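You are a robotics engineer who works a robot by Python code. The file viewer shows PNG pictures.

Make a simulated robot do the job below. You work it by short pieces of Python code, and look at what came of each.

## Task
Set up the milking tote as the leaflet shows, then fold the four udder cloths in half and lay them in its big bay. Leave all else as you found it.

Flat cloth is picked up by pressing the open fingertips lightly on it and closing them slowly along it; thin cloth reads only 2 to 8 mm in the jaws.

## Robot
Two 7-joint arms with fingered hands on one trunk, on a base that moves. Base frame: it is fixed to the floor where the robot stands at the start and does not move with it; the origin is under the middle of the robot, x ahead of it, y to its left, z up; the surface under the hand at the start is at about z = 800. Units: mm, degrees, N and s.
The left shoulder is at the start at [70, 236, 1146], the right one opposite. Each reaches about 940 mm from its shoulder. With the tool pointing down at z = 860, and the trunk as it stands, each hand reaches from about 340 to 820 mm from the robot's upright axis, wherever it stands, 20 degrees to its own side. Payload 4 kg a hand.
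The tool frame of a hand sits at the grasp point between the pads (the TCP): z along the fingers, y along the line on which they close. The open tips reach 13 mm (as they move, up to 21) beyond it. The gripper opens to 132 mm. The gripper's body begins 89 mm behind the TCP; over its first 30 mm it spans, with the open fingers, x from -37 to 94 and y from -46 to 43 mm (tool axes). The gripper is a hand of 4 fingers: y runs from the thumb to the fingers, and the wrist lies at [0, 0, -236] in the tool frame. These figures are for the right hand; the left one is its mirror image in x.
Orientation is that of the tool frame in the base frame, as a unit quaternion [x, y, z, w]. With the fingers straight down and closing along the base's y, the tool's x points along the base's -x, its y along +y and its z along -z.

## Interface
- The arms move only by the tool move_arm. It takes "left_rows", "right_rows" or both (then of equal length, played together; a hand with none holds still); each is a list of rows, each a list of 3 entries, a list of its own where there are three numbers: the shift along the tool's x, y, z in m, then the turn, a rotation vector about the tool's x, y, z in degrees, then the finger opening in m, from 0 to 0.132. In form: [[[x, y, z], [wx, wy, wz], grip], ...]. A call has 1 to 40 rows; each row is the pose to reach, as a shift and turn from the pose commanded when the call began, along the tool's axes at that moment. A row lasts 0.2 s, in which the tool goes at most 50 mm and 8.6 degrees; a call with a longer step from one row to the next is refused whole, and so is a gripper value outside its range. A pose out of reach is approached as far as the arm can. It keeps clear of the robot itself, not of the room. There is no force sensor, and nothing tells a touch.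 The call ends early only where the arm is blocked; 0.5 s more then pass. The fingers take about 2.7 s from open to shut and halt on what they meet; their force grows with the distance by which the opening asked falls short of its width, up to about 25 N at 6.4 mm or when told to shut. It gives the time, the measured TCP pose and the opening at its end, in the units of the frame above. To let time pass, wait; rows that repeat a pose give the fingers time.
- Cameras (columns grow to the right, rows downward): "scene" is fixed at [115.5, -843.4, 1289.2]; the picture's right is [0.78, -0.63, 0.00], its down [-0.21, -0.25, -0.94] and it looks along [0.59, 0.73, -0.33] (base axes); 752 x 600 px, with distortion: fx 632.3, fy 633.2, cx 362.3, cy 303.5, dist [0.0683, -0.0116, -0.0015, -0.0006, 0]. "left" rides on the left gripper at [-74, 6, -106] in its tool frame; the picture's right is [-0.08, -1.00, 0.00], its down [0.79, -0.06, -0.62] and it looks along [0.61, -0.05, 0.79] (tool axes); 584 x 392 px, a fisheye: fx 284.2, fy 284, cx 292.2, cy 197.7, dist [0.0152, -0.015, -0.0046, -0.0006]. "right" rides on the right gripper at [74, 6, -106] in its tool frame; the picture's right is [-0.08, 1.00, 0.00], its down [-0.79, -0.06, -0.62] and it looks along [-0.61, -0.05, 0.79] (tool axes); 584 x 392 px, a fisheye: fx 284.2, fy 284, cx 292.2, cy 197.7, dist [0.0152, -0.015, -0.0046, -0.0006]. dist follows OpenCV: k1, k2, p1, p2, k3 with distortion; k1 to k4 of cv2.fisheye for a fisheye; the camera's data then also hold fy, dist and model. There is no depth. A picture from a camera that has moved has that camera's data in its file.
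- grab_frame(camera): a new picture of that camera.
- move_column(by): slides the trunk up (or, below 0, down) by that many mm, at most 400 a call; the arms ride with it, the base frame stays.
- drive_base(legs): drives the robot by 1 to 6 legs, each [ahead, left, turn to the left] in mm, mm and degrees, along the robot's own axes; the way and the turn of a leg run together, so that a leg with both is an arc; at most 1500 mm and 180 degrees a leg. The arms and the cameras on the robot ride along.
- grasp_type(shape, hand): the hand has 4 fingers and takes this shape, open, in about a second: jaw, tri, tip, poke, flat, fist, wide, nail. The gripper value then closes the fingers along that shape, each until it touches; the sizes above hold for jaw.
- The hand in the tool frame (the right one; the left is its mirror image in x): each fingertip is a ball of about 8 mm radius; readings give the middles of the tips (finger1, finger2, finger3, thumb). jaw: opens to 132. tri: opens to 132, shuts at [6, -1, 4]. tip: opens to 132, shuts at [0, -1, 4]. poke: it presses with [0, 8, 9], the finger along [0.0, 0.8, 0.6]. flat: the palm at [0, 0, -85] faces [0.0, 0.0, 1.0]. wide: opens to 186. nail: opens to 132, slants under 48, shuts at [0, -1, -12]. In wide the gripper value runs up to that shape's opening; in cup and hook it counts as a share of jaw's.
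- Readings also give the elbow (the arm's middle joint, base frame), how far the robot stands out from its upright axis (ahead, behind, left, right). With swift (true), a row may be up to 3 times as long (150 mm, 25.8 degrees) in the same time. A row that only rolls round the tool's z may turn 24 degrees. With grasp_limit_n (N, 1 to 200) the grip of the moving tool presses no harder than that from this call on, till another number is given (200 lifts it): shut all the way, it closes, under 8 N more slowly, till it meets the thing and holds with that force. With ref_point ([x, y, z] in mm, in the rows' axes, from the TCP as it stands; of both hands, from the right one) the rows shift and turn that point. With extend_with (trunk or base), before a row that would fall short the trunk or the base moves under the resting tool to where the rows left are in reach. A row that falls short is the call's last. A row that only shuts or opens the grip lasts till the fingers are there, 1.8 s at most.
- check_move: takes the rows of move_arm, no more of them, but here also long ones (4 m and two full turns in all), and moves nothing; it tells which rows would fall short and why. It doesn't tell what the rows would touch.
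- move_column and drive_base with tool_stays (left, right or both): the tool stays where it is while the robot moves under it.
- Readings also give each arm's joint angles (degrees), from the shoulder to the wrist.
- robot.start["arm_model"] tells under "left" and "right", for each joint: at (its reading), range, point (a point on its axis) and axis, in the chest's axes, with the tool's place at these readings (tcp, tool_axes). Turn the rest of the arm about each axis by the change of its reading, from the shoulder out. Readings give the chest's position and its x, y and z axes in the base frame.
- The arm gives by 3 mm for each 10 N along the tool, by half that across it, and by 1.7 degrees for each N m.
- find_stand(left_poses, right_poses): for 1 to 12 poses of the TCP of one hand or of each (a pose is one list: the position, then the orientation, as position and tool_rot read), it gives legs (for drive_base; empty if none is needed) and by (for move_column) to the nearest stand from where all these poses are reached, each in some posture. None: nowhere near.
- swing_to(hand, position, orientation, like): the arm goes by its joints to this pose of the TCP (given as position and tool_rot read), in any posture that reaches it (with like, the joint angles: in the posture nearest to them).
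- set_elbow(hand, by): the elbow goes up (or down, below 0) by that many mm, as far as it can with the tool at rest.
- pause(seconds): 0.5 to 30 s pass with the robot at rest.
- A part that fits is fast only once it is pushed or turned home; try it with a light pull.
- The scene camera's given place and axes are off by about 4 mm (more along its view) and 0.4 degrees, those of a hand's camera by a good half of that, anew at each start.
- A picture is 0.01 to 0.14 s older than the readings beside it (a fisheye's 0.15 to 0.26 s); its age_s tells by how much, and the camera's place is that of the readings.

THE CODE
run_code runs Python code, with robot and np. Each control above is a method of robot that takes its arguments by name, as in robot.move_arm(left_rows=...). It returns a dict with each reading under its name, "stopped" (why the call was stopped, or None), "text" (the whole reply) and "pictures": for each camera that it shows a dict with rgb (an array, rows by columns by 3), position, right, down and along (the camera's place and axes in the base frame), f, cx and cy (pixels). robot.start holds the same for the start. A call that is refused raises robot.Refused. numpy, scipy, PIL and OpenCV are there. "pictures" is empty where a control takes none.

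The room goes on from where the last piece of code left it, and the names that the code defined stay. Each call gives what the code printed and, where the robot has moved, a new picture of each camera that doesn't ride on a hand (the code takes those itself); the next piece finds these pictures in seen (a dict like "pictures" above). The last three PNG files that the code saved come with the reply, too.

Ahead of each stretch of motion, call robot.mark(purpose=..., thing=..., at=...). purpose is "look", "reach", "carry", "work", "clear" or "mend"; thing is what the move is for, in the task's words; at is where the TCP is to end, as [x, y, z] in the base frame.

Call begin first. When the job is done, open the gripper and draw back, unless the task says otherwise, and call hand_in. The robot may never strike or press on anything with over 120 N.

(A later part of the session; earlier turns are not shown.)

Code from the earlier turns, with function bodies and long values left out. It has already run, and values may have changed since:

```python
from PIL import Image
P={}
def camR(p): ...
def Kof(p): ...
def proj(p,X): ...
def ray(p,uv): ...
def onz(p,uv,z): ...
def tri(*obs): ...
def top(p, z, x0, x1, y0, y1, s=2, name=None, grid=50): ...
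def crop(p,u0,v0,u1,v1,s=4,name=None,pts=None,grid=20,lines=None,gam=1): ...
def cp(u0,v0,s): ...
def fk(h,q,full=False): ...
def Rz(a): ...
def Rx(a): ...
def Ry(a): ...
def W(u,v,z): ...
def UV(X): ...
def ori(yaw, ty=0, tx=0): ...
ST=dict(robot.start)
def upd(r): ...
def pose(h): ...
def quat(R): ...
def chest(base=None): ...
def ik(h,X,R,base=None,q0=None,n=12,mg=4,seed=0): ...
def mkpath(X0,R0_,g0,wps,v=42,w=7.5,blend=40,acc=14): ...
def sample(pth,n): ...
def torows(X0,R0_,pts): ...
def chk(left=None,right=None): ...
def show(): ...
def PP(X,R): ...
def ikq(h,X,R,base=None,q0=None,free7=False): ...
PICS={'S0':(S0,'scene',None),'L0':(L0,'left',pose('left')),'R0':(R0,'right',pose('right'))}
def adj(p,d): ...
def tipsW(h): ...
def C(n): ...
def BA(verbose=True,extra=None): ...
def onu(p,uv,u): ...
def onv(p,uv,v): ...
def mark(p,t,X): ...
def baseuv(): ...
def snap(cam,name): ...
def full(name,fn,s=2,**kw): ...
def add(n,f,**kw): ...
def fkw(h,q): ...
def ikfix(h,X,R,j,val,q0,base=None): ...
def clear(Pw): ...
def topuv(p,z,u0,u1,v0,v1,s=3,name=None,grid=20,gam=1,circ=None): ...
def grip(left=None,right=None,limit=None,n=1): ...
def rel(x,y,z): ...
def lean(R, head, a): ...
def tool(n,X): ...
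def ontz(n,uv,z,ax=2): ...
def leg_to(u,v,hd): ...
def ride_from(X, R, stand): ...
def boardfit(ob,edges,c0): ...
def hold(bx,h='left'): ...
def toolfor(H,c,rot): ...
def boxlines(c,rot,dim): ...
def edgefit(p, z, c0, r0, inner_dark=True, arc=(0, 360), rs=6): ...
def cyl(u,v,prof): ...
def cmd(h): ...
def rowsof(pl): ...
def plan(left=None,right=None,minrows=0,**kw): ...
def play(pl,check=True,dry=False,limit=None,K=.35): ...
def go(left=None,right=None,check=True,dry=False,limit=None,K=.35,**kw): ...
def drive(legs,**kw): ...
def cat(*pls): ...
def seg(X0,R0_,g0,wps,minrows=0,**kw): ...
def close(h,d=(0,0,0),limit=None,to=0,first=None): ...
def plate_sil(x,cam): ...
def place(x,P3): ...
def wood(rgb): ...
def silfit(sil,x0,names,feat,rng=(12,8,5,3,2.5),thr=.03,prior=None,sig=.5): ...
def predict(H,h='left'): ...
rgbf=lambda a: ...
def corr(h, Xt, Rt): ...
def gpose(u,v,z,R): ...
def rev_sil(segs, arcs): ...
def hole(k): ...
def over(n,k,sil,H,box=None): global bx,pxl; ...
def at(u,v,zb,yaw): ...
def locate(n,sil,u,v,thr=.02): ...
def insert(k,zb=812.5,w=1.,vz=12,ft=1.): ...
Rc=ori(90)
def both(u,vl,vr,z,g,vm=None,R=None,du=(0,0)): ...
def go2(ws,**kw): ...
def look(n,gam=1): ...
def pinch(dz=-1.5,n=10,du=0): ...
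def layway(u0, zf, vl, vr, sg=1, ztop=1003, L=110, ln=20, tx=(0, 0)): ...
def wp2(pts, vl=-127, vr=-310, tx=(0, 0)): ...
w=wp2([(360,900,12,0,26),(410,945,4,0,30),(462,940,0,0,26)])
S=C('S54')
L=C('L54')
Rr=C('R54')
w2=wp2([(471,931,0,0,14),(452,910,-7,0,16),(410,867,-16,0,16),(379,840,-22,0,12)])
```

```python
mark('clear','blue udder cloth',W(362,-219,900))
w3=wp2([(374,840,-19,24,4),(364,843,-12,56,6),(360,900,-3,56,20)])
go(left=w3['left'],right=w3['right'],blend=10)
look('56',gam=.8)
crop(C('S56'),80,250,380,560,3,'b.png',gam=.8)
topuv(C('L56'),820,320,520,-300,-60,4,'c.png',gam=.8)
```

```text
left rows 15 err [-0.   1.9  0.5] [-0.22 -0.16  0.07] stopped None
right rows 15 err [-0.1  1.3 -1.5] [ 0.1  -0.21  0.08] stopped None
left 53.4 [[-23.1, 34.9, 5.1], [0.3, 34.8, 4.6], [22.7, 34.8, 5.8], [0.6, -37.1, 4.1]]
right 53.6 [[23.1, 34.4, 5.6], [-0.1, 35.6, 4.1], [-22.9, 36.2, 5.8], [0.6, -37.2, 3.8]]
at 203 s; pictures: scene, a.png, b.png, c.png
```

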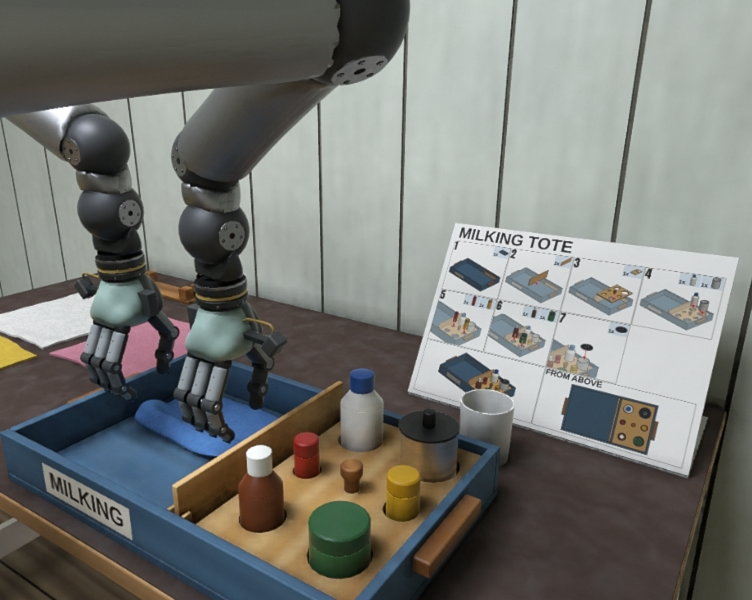

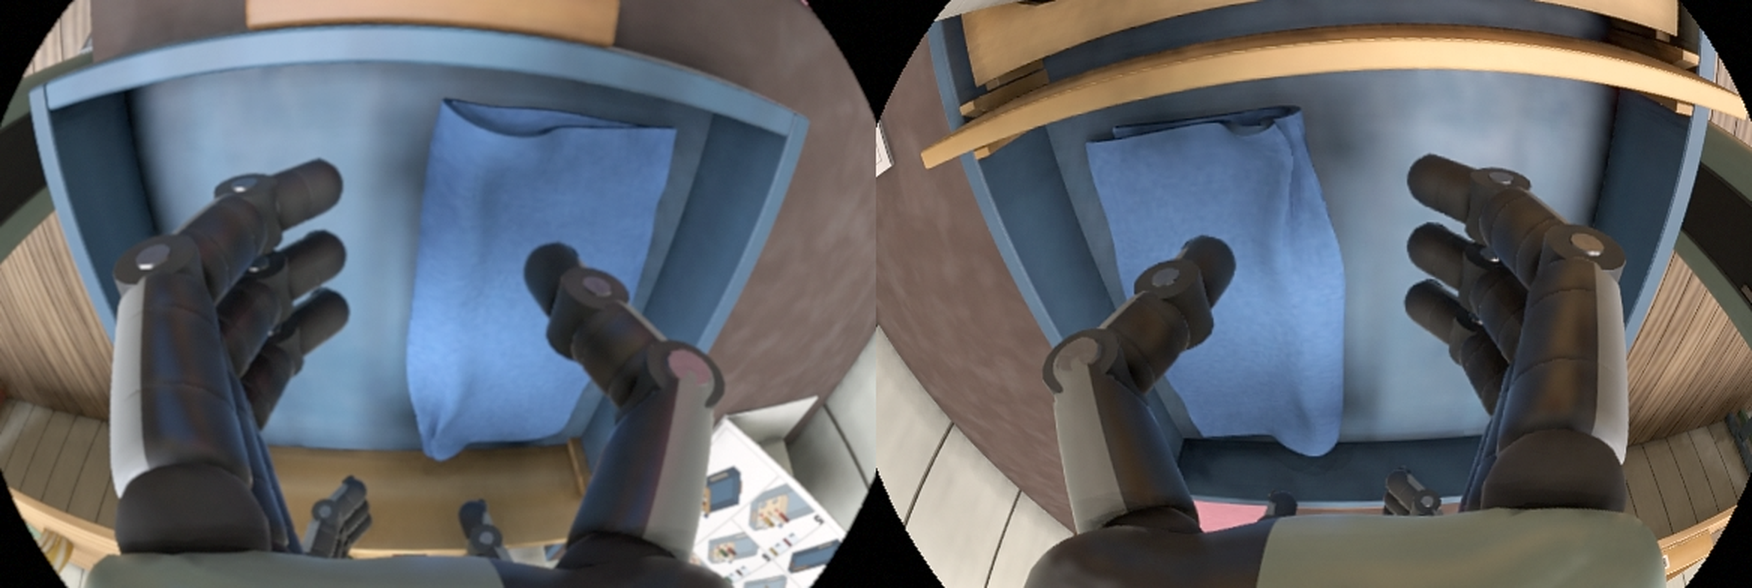

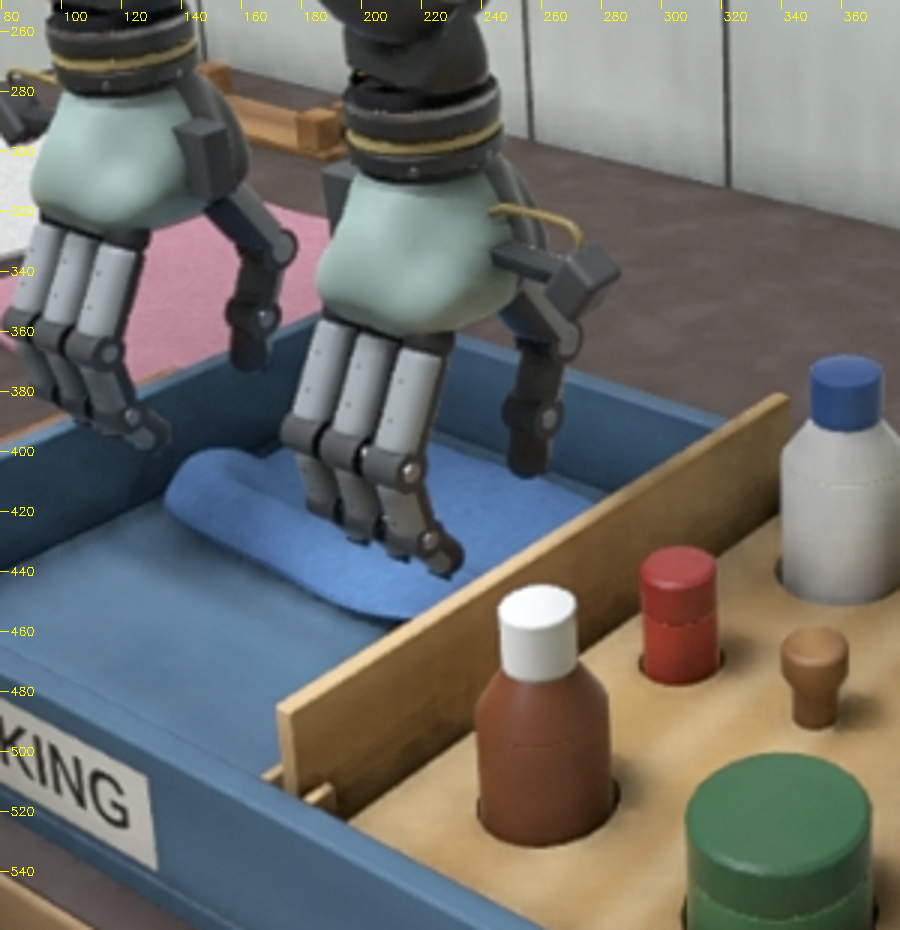

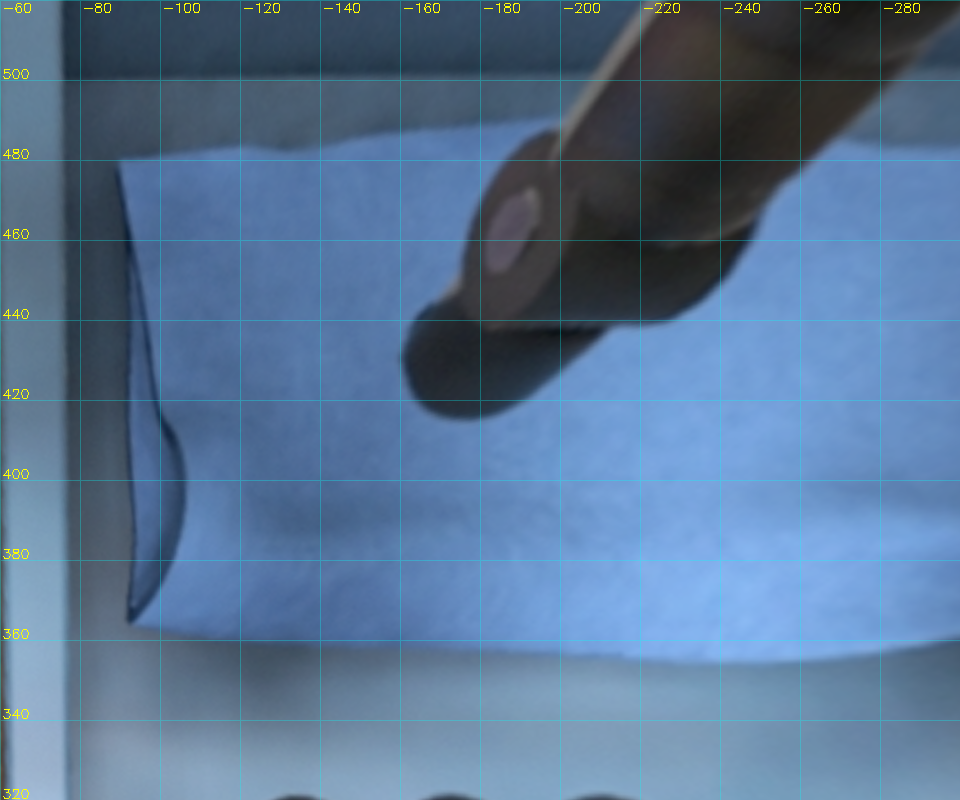

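```python
Rr=C('R56');L=C('L56')
crop(Rr,120,40,340,200,5,'a.png',gam=.8)
topuv(Rr,820,320,520,-380,-140,4,'b.png',gam=.8)
crop(L,260,40,480,200,5,'c.png',gam=.8)
for nm,px,z in [('up',(141,95.5),819),('low',(158,85),816)]: print(nm,UV(onz(Rr,px,z)).round(1))
```

```text
up [ 479.5 -335.3  819. ]
low [ 463.9 -340.   816. ]
at 203 s; pictures: a.png, b.png, c.png
```

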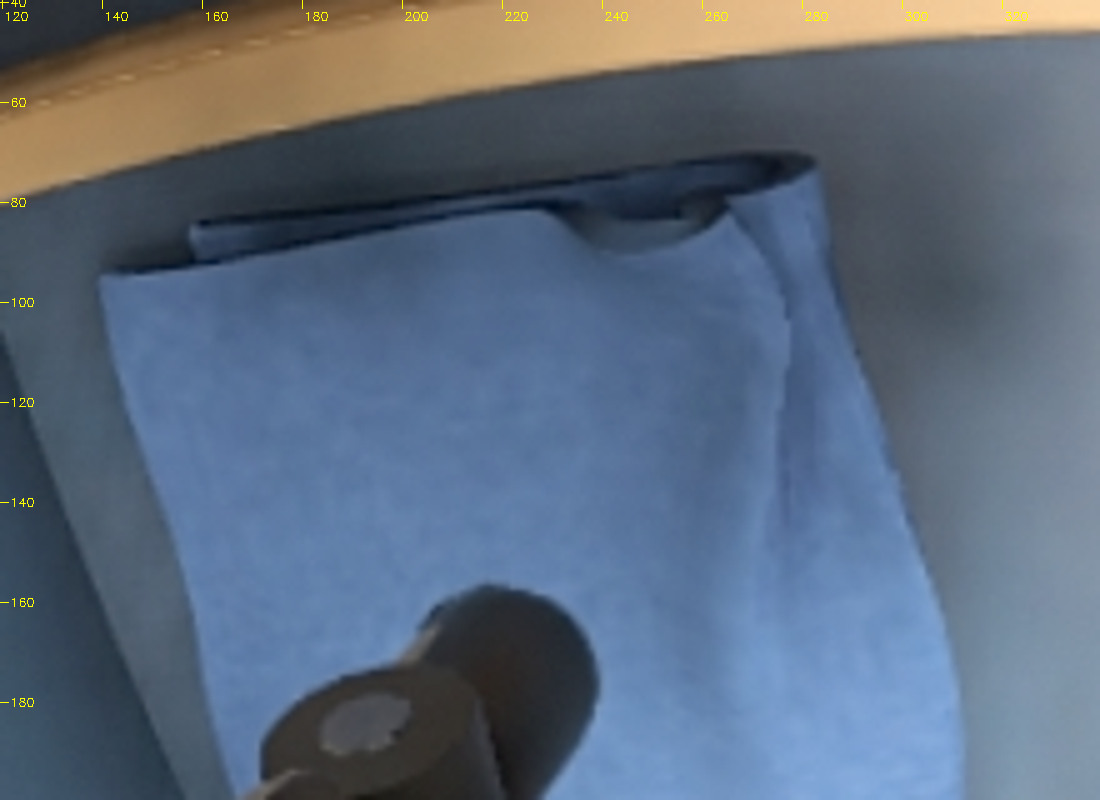

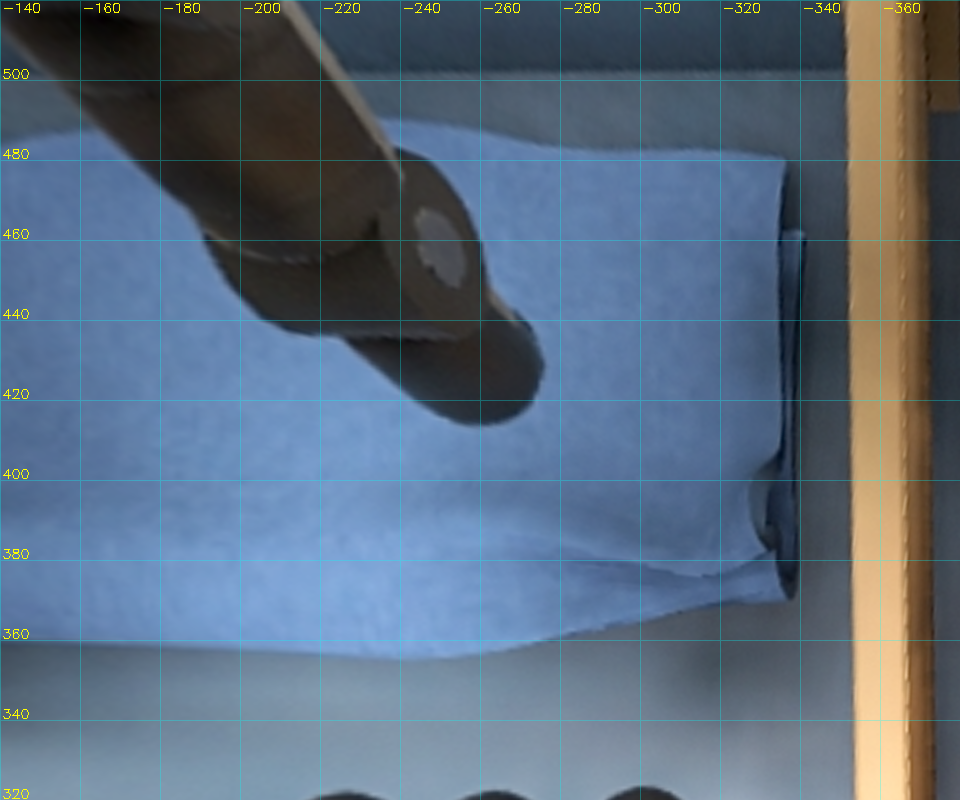

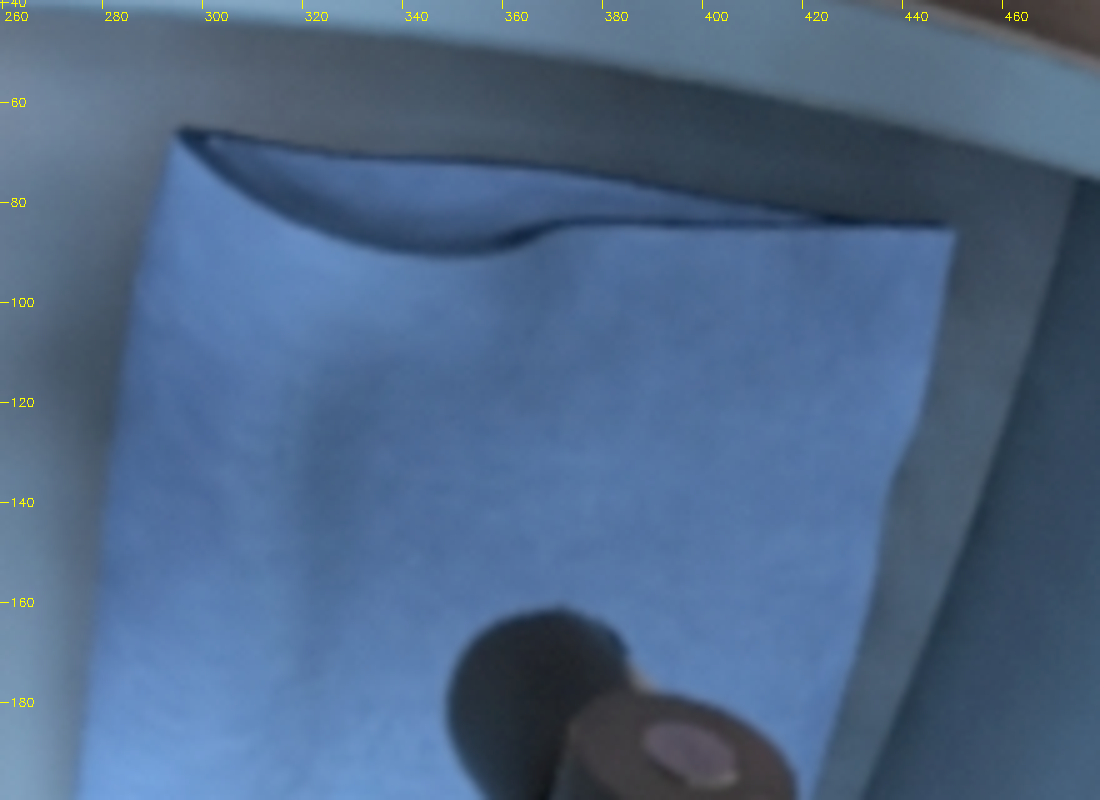

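```python
topuv(C('L50'),805,400,740,-20,320,3,'a.png')
topuv(C('R50'),805,400,740,-20,320,3,'b.png')
for base in [(0,60,0.4,1295),(20,60,0.4,1295),(-20,40,0.4,1295)]:
    print(base)
    for nm,u,z in [('pick',577,813),('lift',570,1000)]:
        o=[]
        for h,v in(('left',232),('right',54)):
            e,q,m=ikq(h,W(u,v,z),Rc,base=base,q0=ST[h+'_joint angles'])
            o.append((round(float(e),1),round(m),q.round().astype(int).tolist()))
        print('  ',nm,o)
try:
    print([k for k in P.keys()][-40:])
except Exception as e: print(e)
```

```text
(0, 60, 0.4, 1295)
   pick [(0.0, 24, [87, 22, -120, 76, -60, 5, -35]), (0.0, 22, [85, 0, -119, 62, -62, 9, -24])]
   lift [(0.0, 20, [114, 25, -126, 92, -64, 21, -25]), (0.0, 23, [112, 2, -124, 81, -61, 27, -11])]
(20, 60, 0.4, 1295)
   pick [(0.0, 25, [88, 24, -120, 82, -59, 2, -32]), (0.0, 23, [86, 2, -119, 68, -61, 7, -20])]
   lift [(0.0, 21, [115, 26, -126, 98, -63, 19, -22]), (0.0, 24, [113, 4, -123, 86, -60, 25, -7])]
(-20, 40, 0.4, 1295)
   pick [(0.0, 24, [87, 22, -120, 71, -60, 7, -39]), (0.0, 17, [83, -6, -119, 50, -64, 13, -29])]
   lift [(0.0, 19, [113, 25, -127, 87, -65, 22, -30]), (0.0, 21, [110, -2, -124, 72, -62, 30, -14])]
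['scene', 'left', 'right']
at 203 s; pictures: a.png, b.png
```

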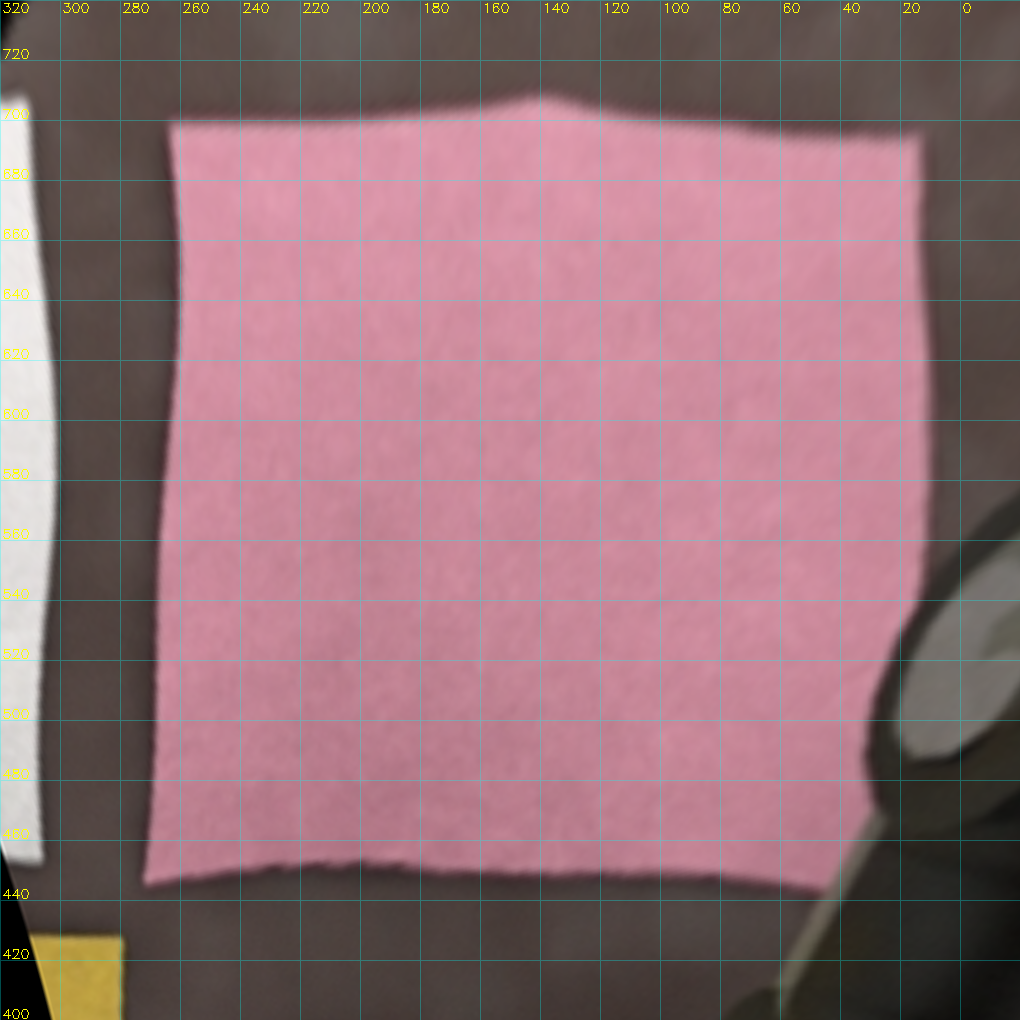

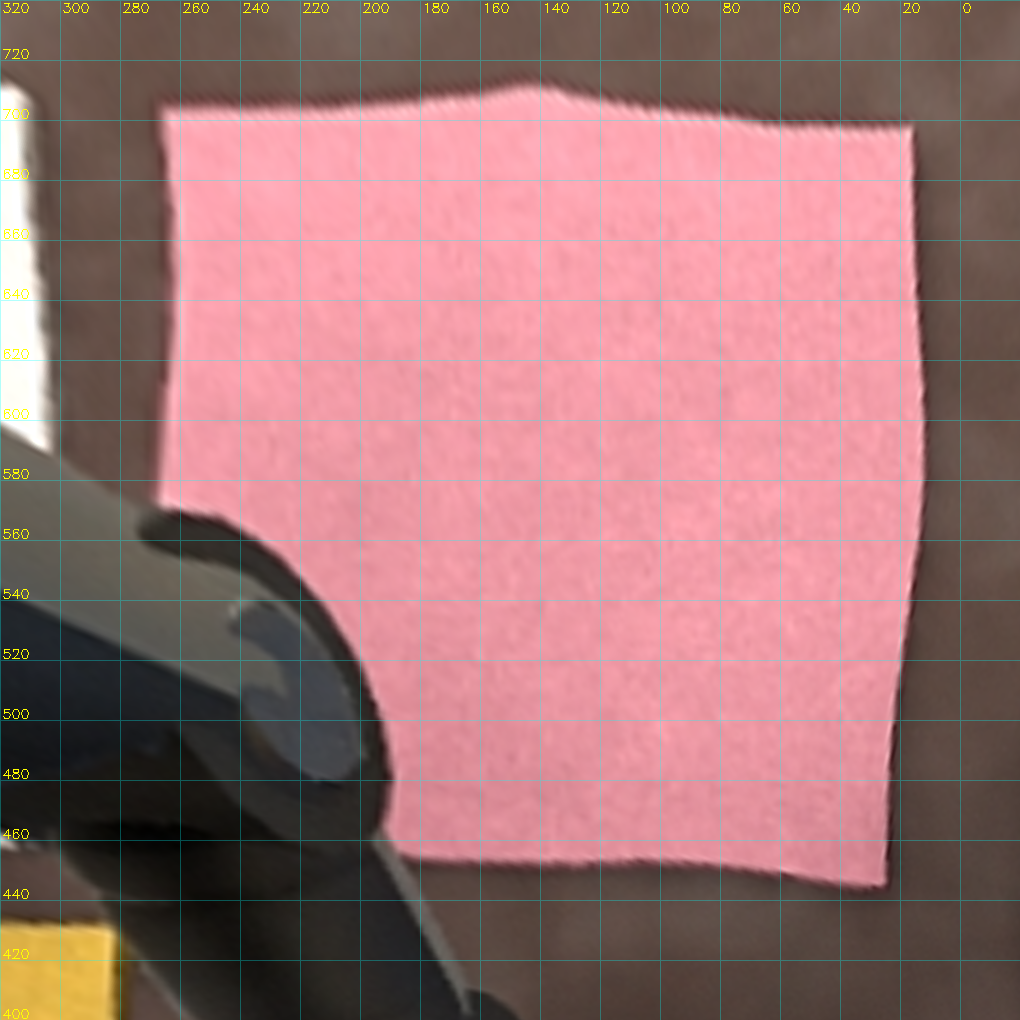

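```python
ks=list(PICS.keys()); print(ks[-45:])
for k in ks[-45:]:
    if k[0] in 'LR':
        p=C(k); print(k,UV(p['position']).round(),end='; ')
```

```text
['S40', 'L41', 'L42', 'S42', 'L43', 'S43', 'L44', 'R44', 'S44', 'L45', 'R45', 'S45', 'L46', 'R46', 'S46', 'L47', 'R47', 'S47', 'L48', 'R48', 'S48', 'L49', 'R49', 'S49', 'L50', 'R50', 'S50', 'L51', 'R51', 'S51', 'L52', 'R52', 'S52', 'L53', 'R53', 'S53', 'L54', 'R54', 'S54', 'L55', 'R55', 'S55', 'L56', 'R56', 'S56']
L41 [ 555. -420.  932.]; L42 [ 381. -525. 1042.]; L43 [ 380. -525. 1030.]; L44 [ 308.  277. 1089.]; R44 [ 310.  -47. 1093.]; L45 [308. 279. 920.]; R45 [310. -47. 925.]; L46 [307. 279. 919.]; R46 [309. -46. 923.]; L47 [307. 279. 919.]; R47 [310. -48. 926.]; L48 [307. 279. 919.]; R48 [319. -46. 923.]; L49 [307. 279. 919.]; R49 [319. -46. 923.]; L50 [ 301.  277. 1099.]; R50 [ 303.  -47. 1104.]; L51 [ 265.  177. 1099.]; R51 [ 267. -148. 1104.]; L52 [ 232.  -58. 1039.]; R52 [ 231. -382. 1042.]; L53 [377. -56. 938.]; R53 [ 379. -382.  942.]; L54 [ 458.  -56. 1043.]; R54 [ 457. -383. 1049.]; L55 [335. -56. 934.]; R55 [ 333. -381.  938.]; L56 [ 349.  -55. 1003.]; R56 [ 350. -381. 1006.];
at 203 s; pictures: none, as the robot has not moved
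```

```python
a=topuv(C('L44'),805,160,460,-30,270,2.5); b=topuv(C('R44'),805,160,460,-30,270,2.5)
Image.fromarray(np.hstack([a,b])).save('a.png')
def two(n): return np.hstack([crop(C('L'+n),0,0,584,392,1,grid=0),crop(C('R'+n),0,0,584,392,1,grid=0)])
Image.fromarray(np.vstack([two('45'),two('46'),two('47')])).save('b.png')
```

```text
at 203 s; pictures: a.png, b.png
```

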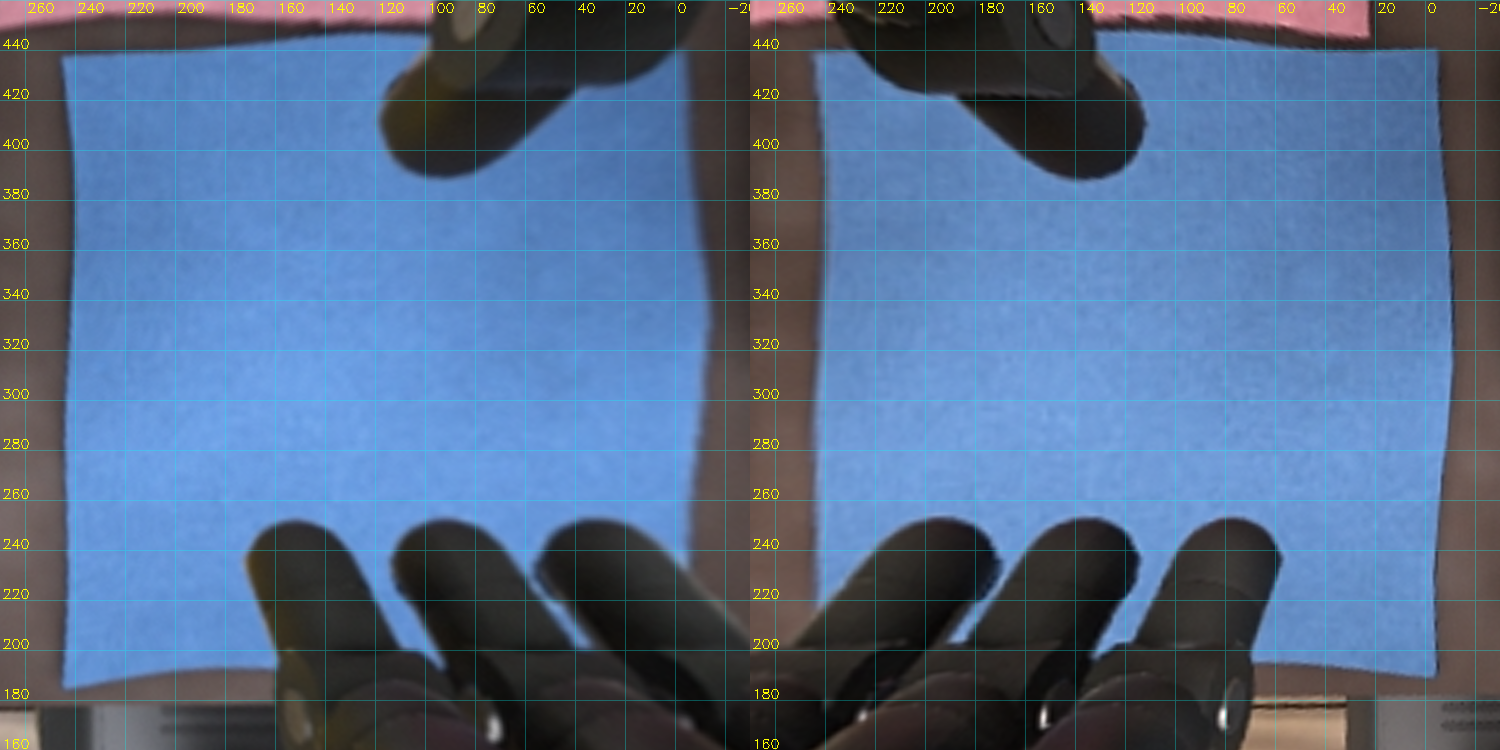

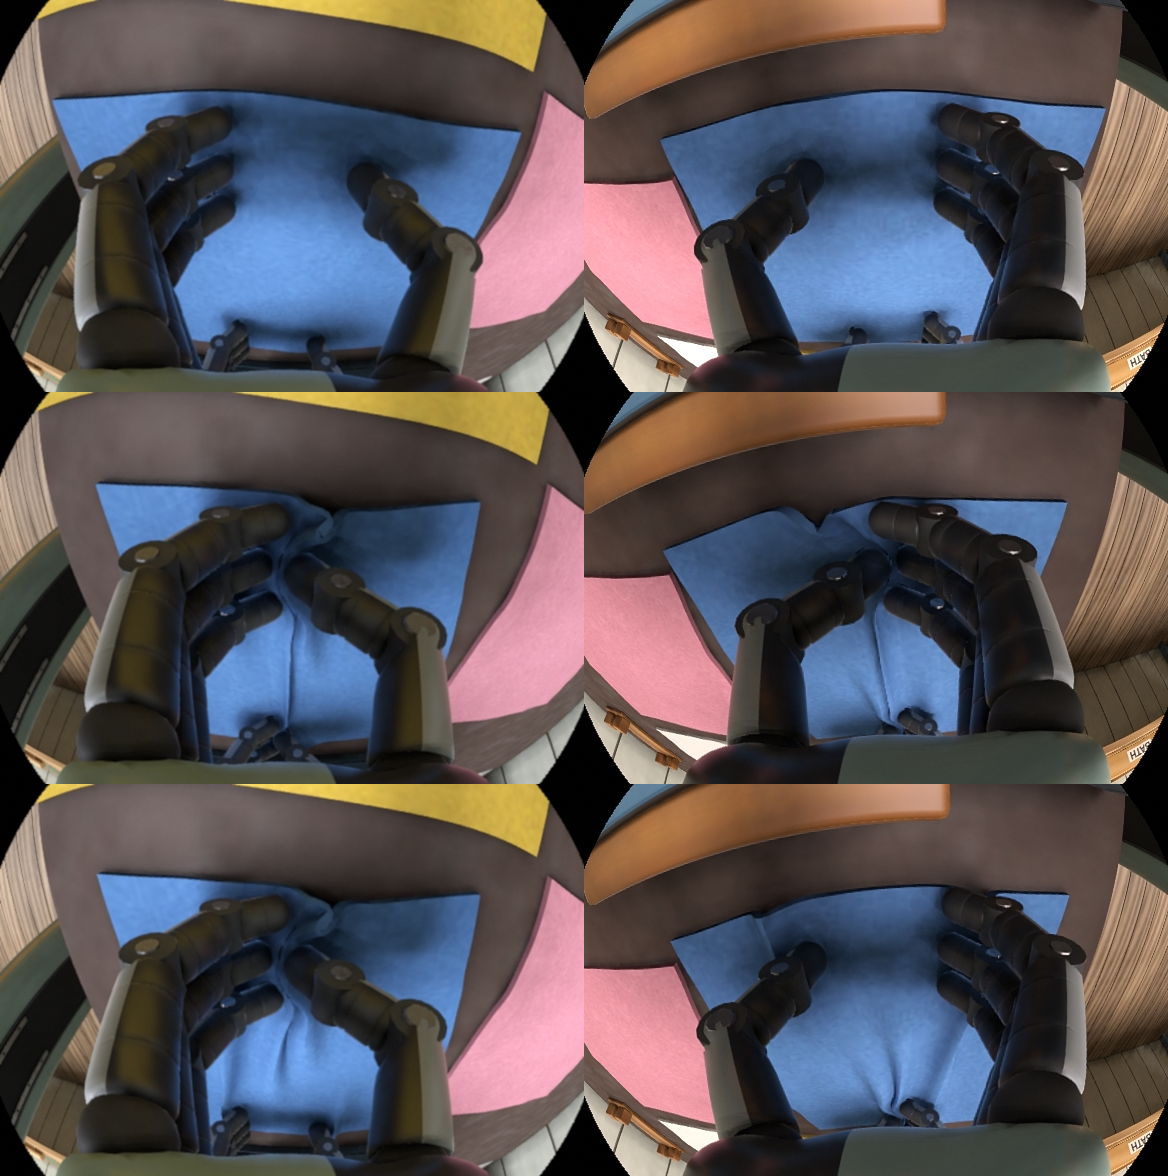

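```python
mark('reach','pink udder cloth',W(578,140,814))
drive([leg_to(0,60,0.4)]); show()
look('57')
a=topuv(C('L57'),805,420,730,-10,300,2.5); b=topuv(C('R57'),805,420,730,-10,300,2.5)
Image.fromarray(np.hstack([a,b])).save('b.png')
```

```text
left uvz [490.6 100.1 900.7] yaw 89.9 z [ 0.05  0.   -1.  ] grip 53.4 q [101.7, 12.1, -120.4, 101.6, -60.5, 2.7, -2.5] elbow [ 413.  343. 1350.]
right uvz [491.3 -81.9 899. ] yaw 89.9 z [ 0.06  0.01 -1.  ] grip 53.6 q [101.1, 29.3, -120.5, 109.4, -62.5, -2.2, -11.9] elbow [ 388. -320. 1343.]
base uv [ 2.03 58.25] hd 0.2 chest z 1295.7 t 204.6 stopped None
left 53.4 [[-23.1, 34.9, 5.1], [0.3, 34.8, 4.6], [22.7, 34.8, 5.8], [0.6, -37.1, 4.1]]
right 53.6 [[23.1, 34.4, 5.6], [-0.1, 35.6, 4.1], [-22.9, 36.2, 5.8], [0.6, -37.2, 3.8]]
at 205 s; pictures: scene, a.png, b.png
```

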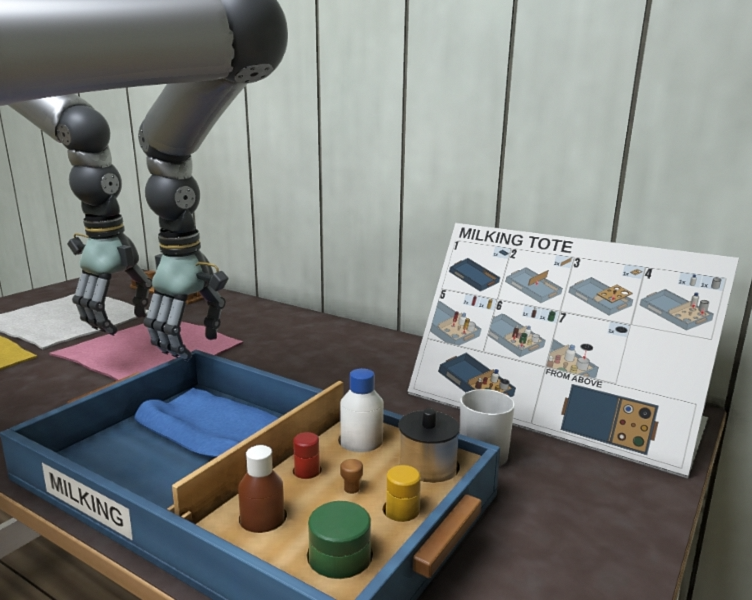

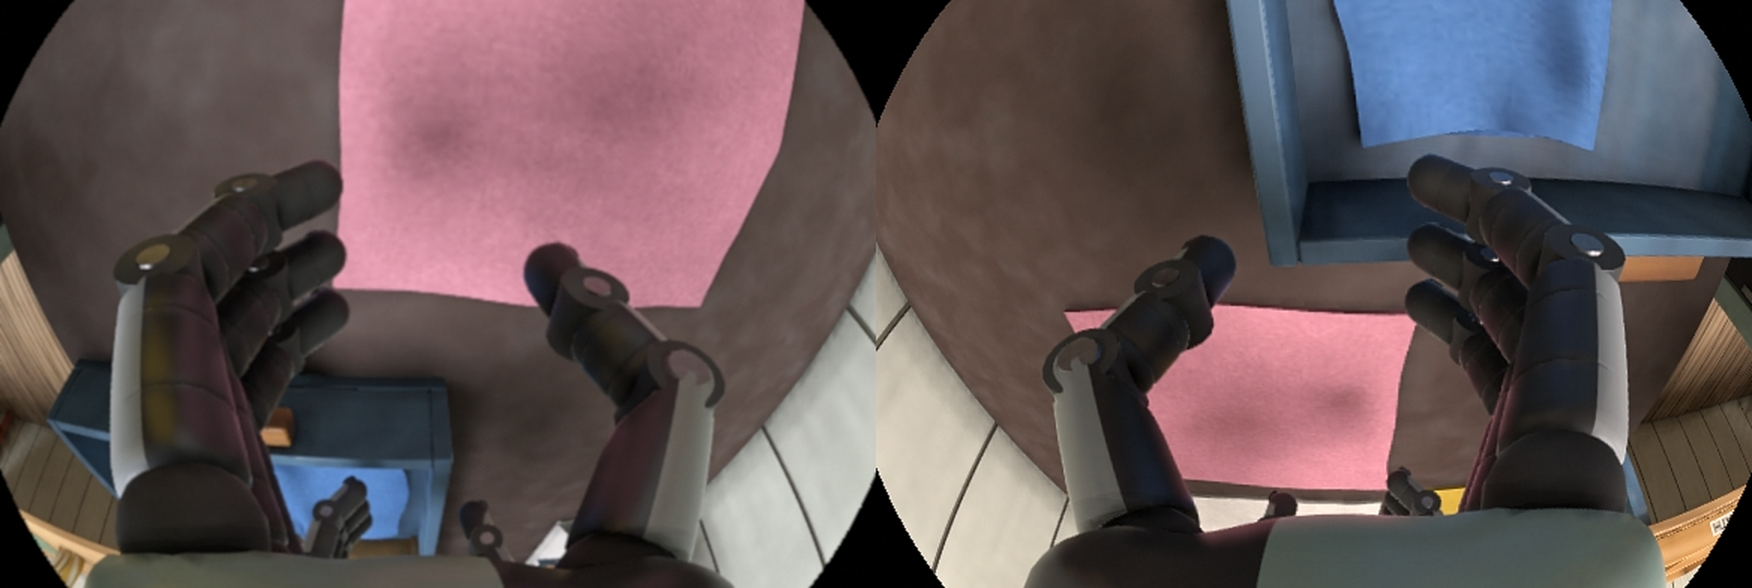

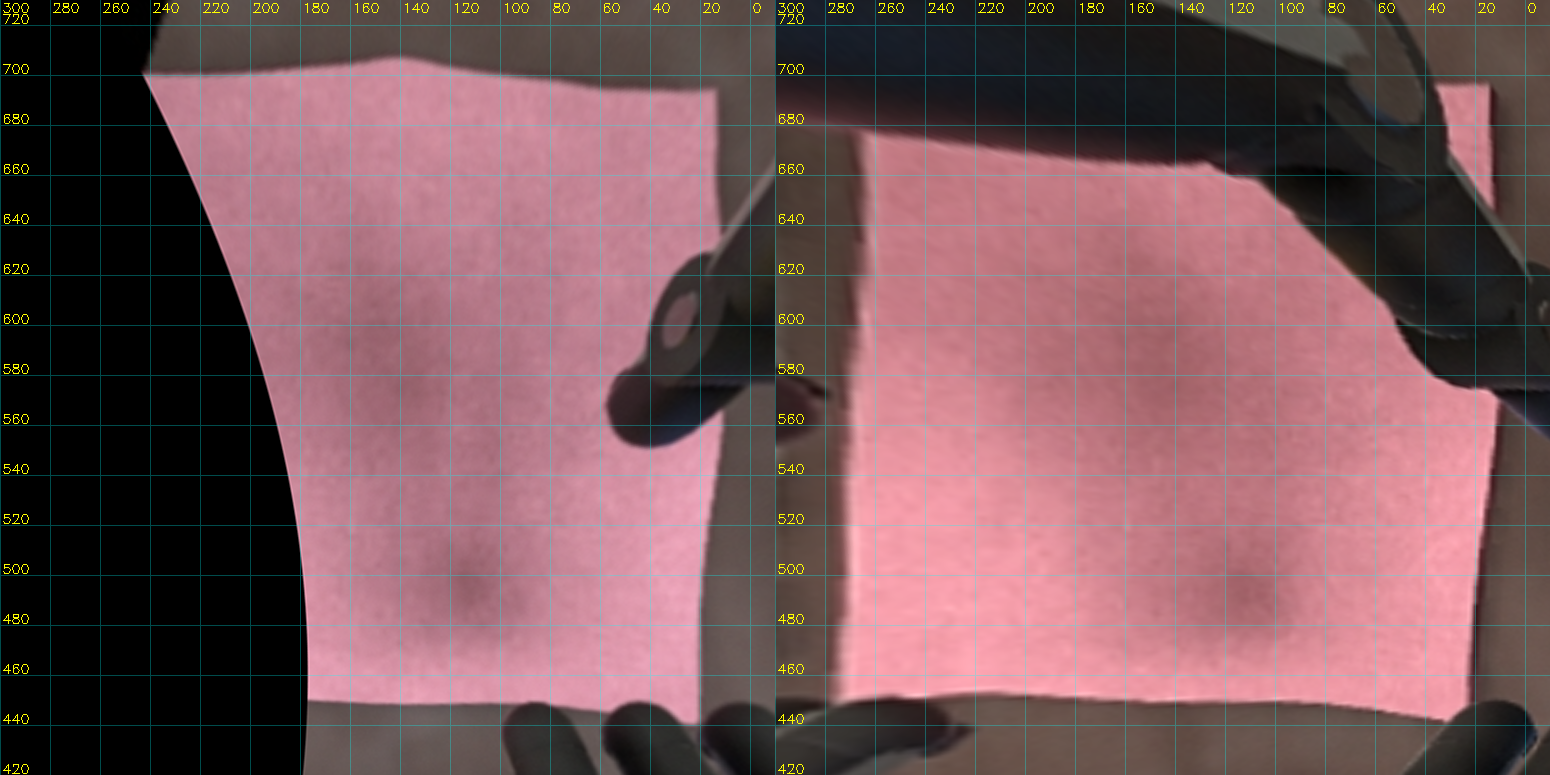

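```python
RL=ori(88,tx=-1.5); RR=ori(88,tx=-2.5)
def touch(pl,pr,RL,RR,g=42,via=None,z=813.5):
    w={}
    for h,p,R in(('left',pl,RL),('right',pr,RR)):
        w[h]=([(W(*via[h]),R,g,40)] if via else [])+[(W(p[0],p[1],z+18),R,g,36),(W(p[0],p[1],z),R,g,7)]
    return go(left=w['left'],right=w['right'],K=0,blend=24)
touch((582,229),(576,49),RL,RR,via={'left':(560,198,893),'right':(555,18,893)})
show(); look('58')
for h in('left','right'): print(h,np.round(tipsW(h),1).tolist())
```

```text
left rows 10 err [1.6 2.8 2.4] [-0.17 -0.17 -0.22] stopped None
right rows 10 err [0.8 3.4 3.4] [ 0.05 -0.14 -0.06] stopped None
left uvz [583.6 231.8 815.9] yaw 87.8 z [-0.02 -0.   -1.  ] grip 42.1 q [92.0, 19.2, -127.7, 76.1, -54.7, 11.2, -32.9] elbow [ 406.  386. 1285.]
right uvz [576.8  52.4 816.9] yaw 87.9 z [-0.04  0.   -1.  ] grip 41.8 q [87.1, -0.8, -121.7, 61.6, -61.0, 13.9, -21.5] elbow [ 421. -141. 1261.]
base uv [ 2.14 58.63] hd 0.2 chest z 1295.1 t 207.0 stopped None
left 42.1 [[-22.0, 29.6, 4.9], [0.8, 30.0, 4.3], [22.9, 29.7, 4.6], [0.3, -28.0, 3.3]]
right 41.8 [[22.6, 28.7, 4.0], [0.1, 29.7, 5.8], [-23.5, 29.6, 4.9], [-0.2, -28.9, 3.5]]
left [[458.8, 402.8, 811.6], [464.1, 380.6, 812.3], [469.8, 359.3, 812.1], [520.1, 395.5, 812.0]]
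right [[515.6, 185.9, 814.1], [508.9, 207.4, 812.3], [503.1, 230.3, 813.2], [565.6, 222.4, 812.2]]
at 207 s; pictures: scene, a.png
```

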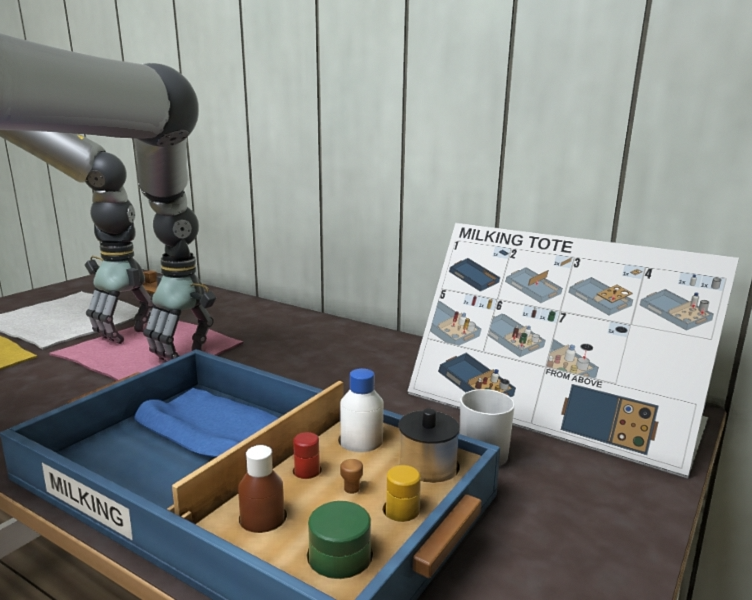

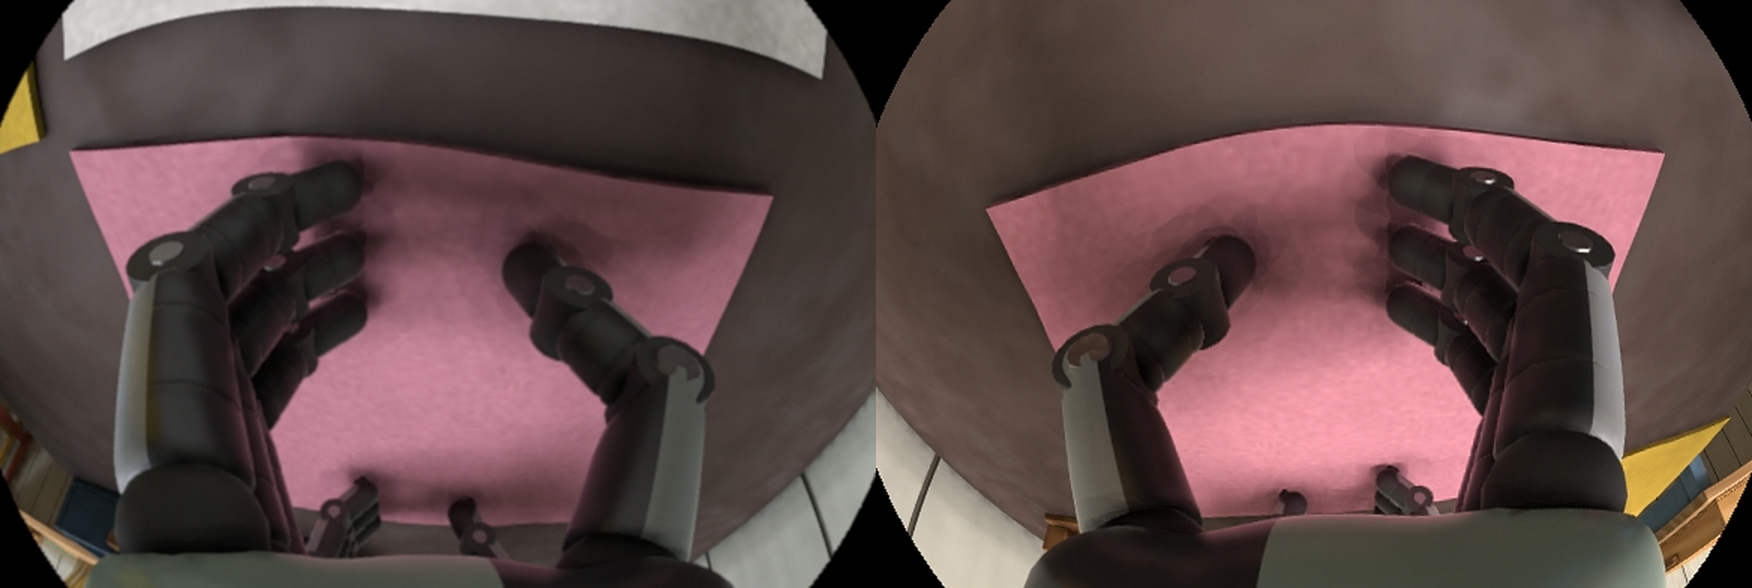

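```python
pinch(dz=-1.5,n=9)
show(); look('59')
a=topuv(C('L59'),805,440,720,130,300,3); b=topuv(C('R59'),805,440,720,-10,160,3)
Image.fromarray(np.hstack([a,b])).save('b.png')
```

```text
left rows 10 err [-0.2  2.5  3.1] [-0.09  0.31 -0.22] stopped None
right rows 10 err [-0.1  2.2  4. ] [0.11 0.18 0.03] stopped None
left uvz [581.8 231.5 815.1] yaw 87.8 z [-0.03 -0.   -1.  ] grip 9.6 q [91.8, 18.9, -127.8, 75.5, -54.9, 11.8, -33.2] elbow [ 409.  384. 1283.]
right uvz [575.9  51.2 816. ] yaw 88.0 z [-0.05  0.   -1.  ] grip 6.7 q [87.0, -1.0, -121.9, 61.0, -61.1, 14.4, -22.0] elbow [ 421. -142. 1261.]
base uv [ 2.26 58.7 ] hd 0.2 chest z 1294.8 t 211.0 stopped None
left 9.6 [[-22.7, 6.7, 3.3], [-1.3, 16.0, 4.6], [23.2, 9.0, 3.6], [0.0, -4.0, -1.4]]
right 6.7 [[23.3, 4.2, 2.1], [0.6, 14.9, 4.7], [-23.6, 4.8, 2.0], [-0.2, -2.7, -1.0]]
at 211 s; pictures: scene, a.png, b.png
```

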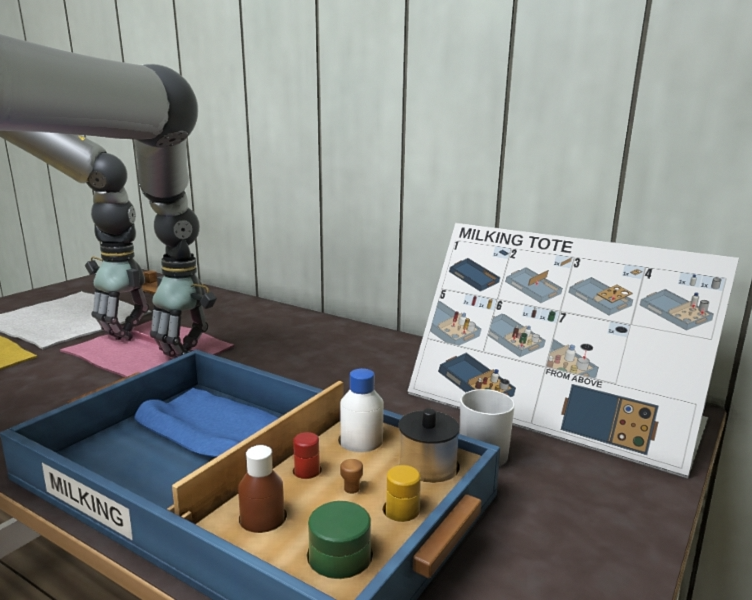

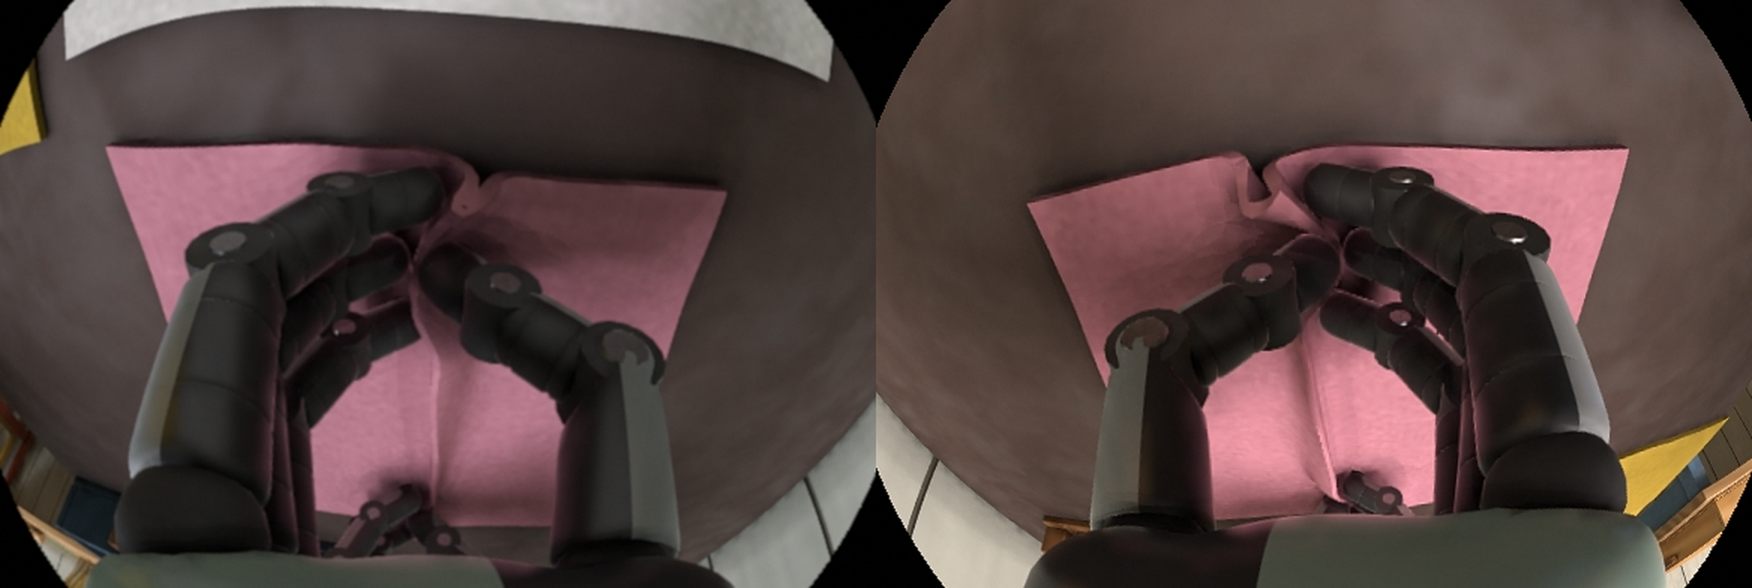

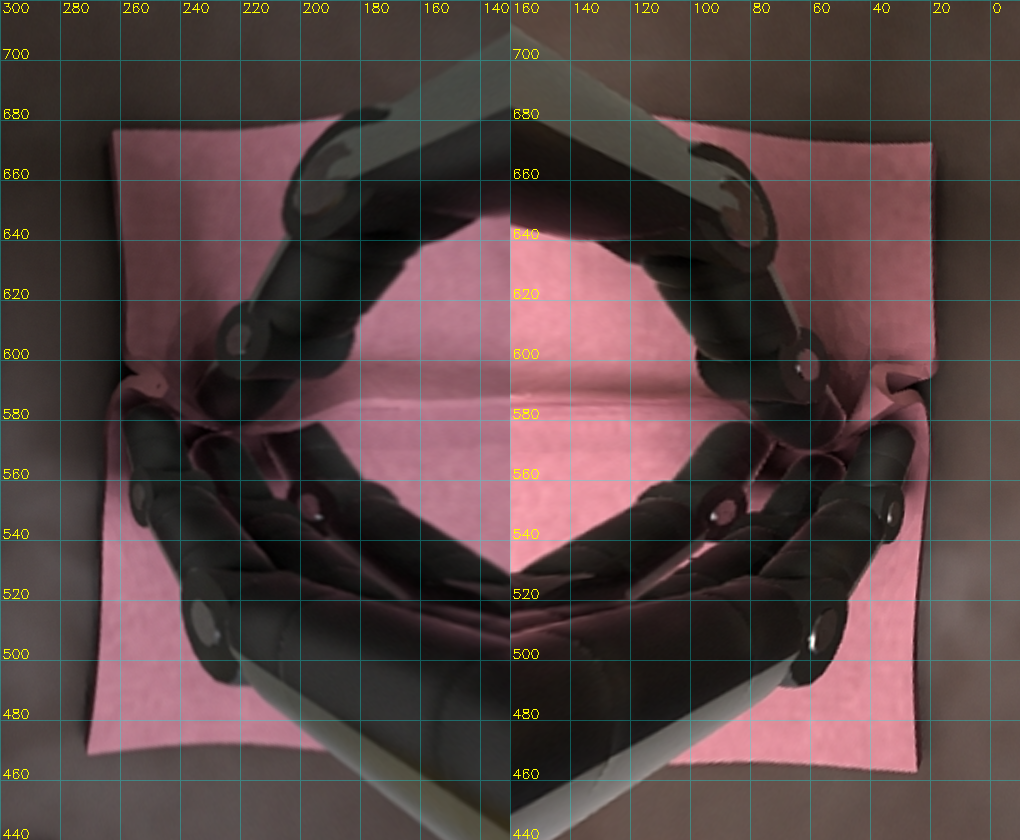

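```python
a=crop(C('L59'),220,90,360,260,5,gam=.6); b=crop(C('R59'),220,90,360,260,5,gam=.6)
Image.fromarray(np.hstack([a,b])).save('a.png')
```

```text
at 211 s; pictures: a.png
```

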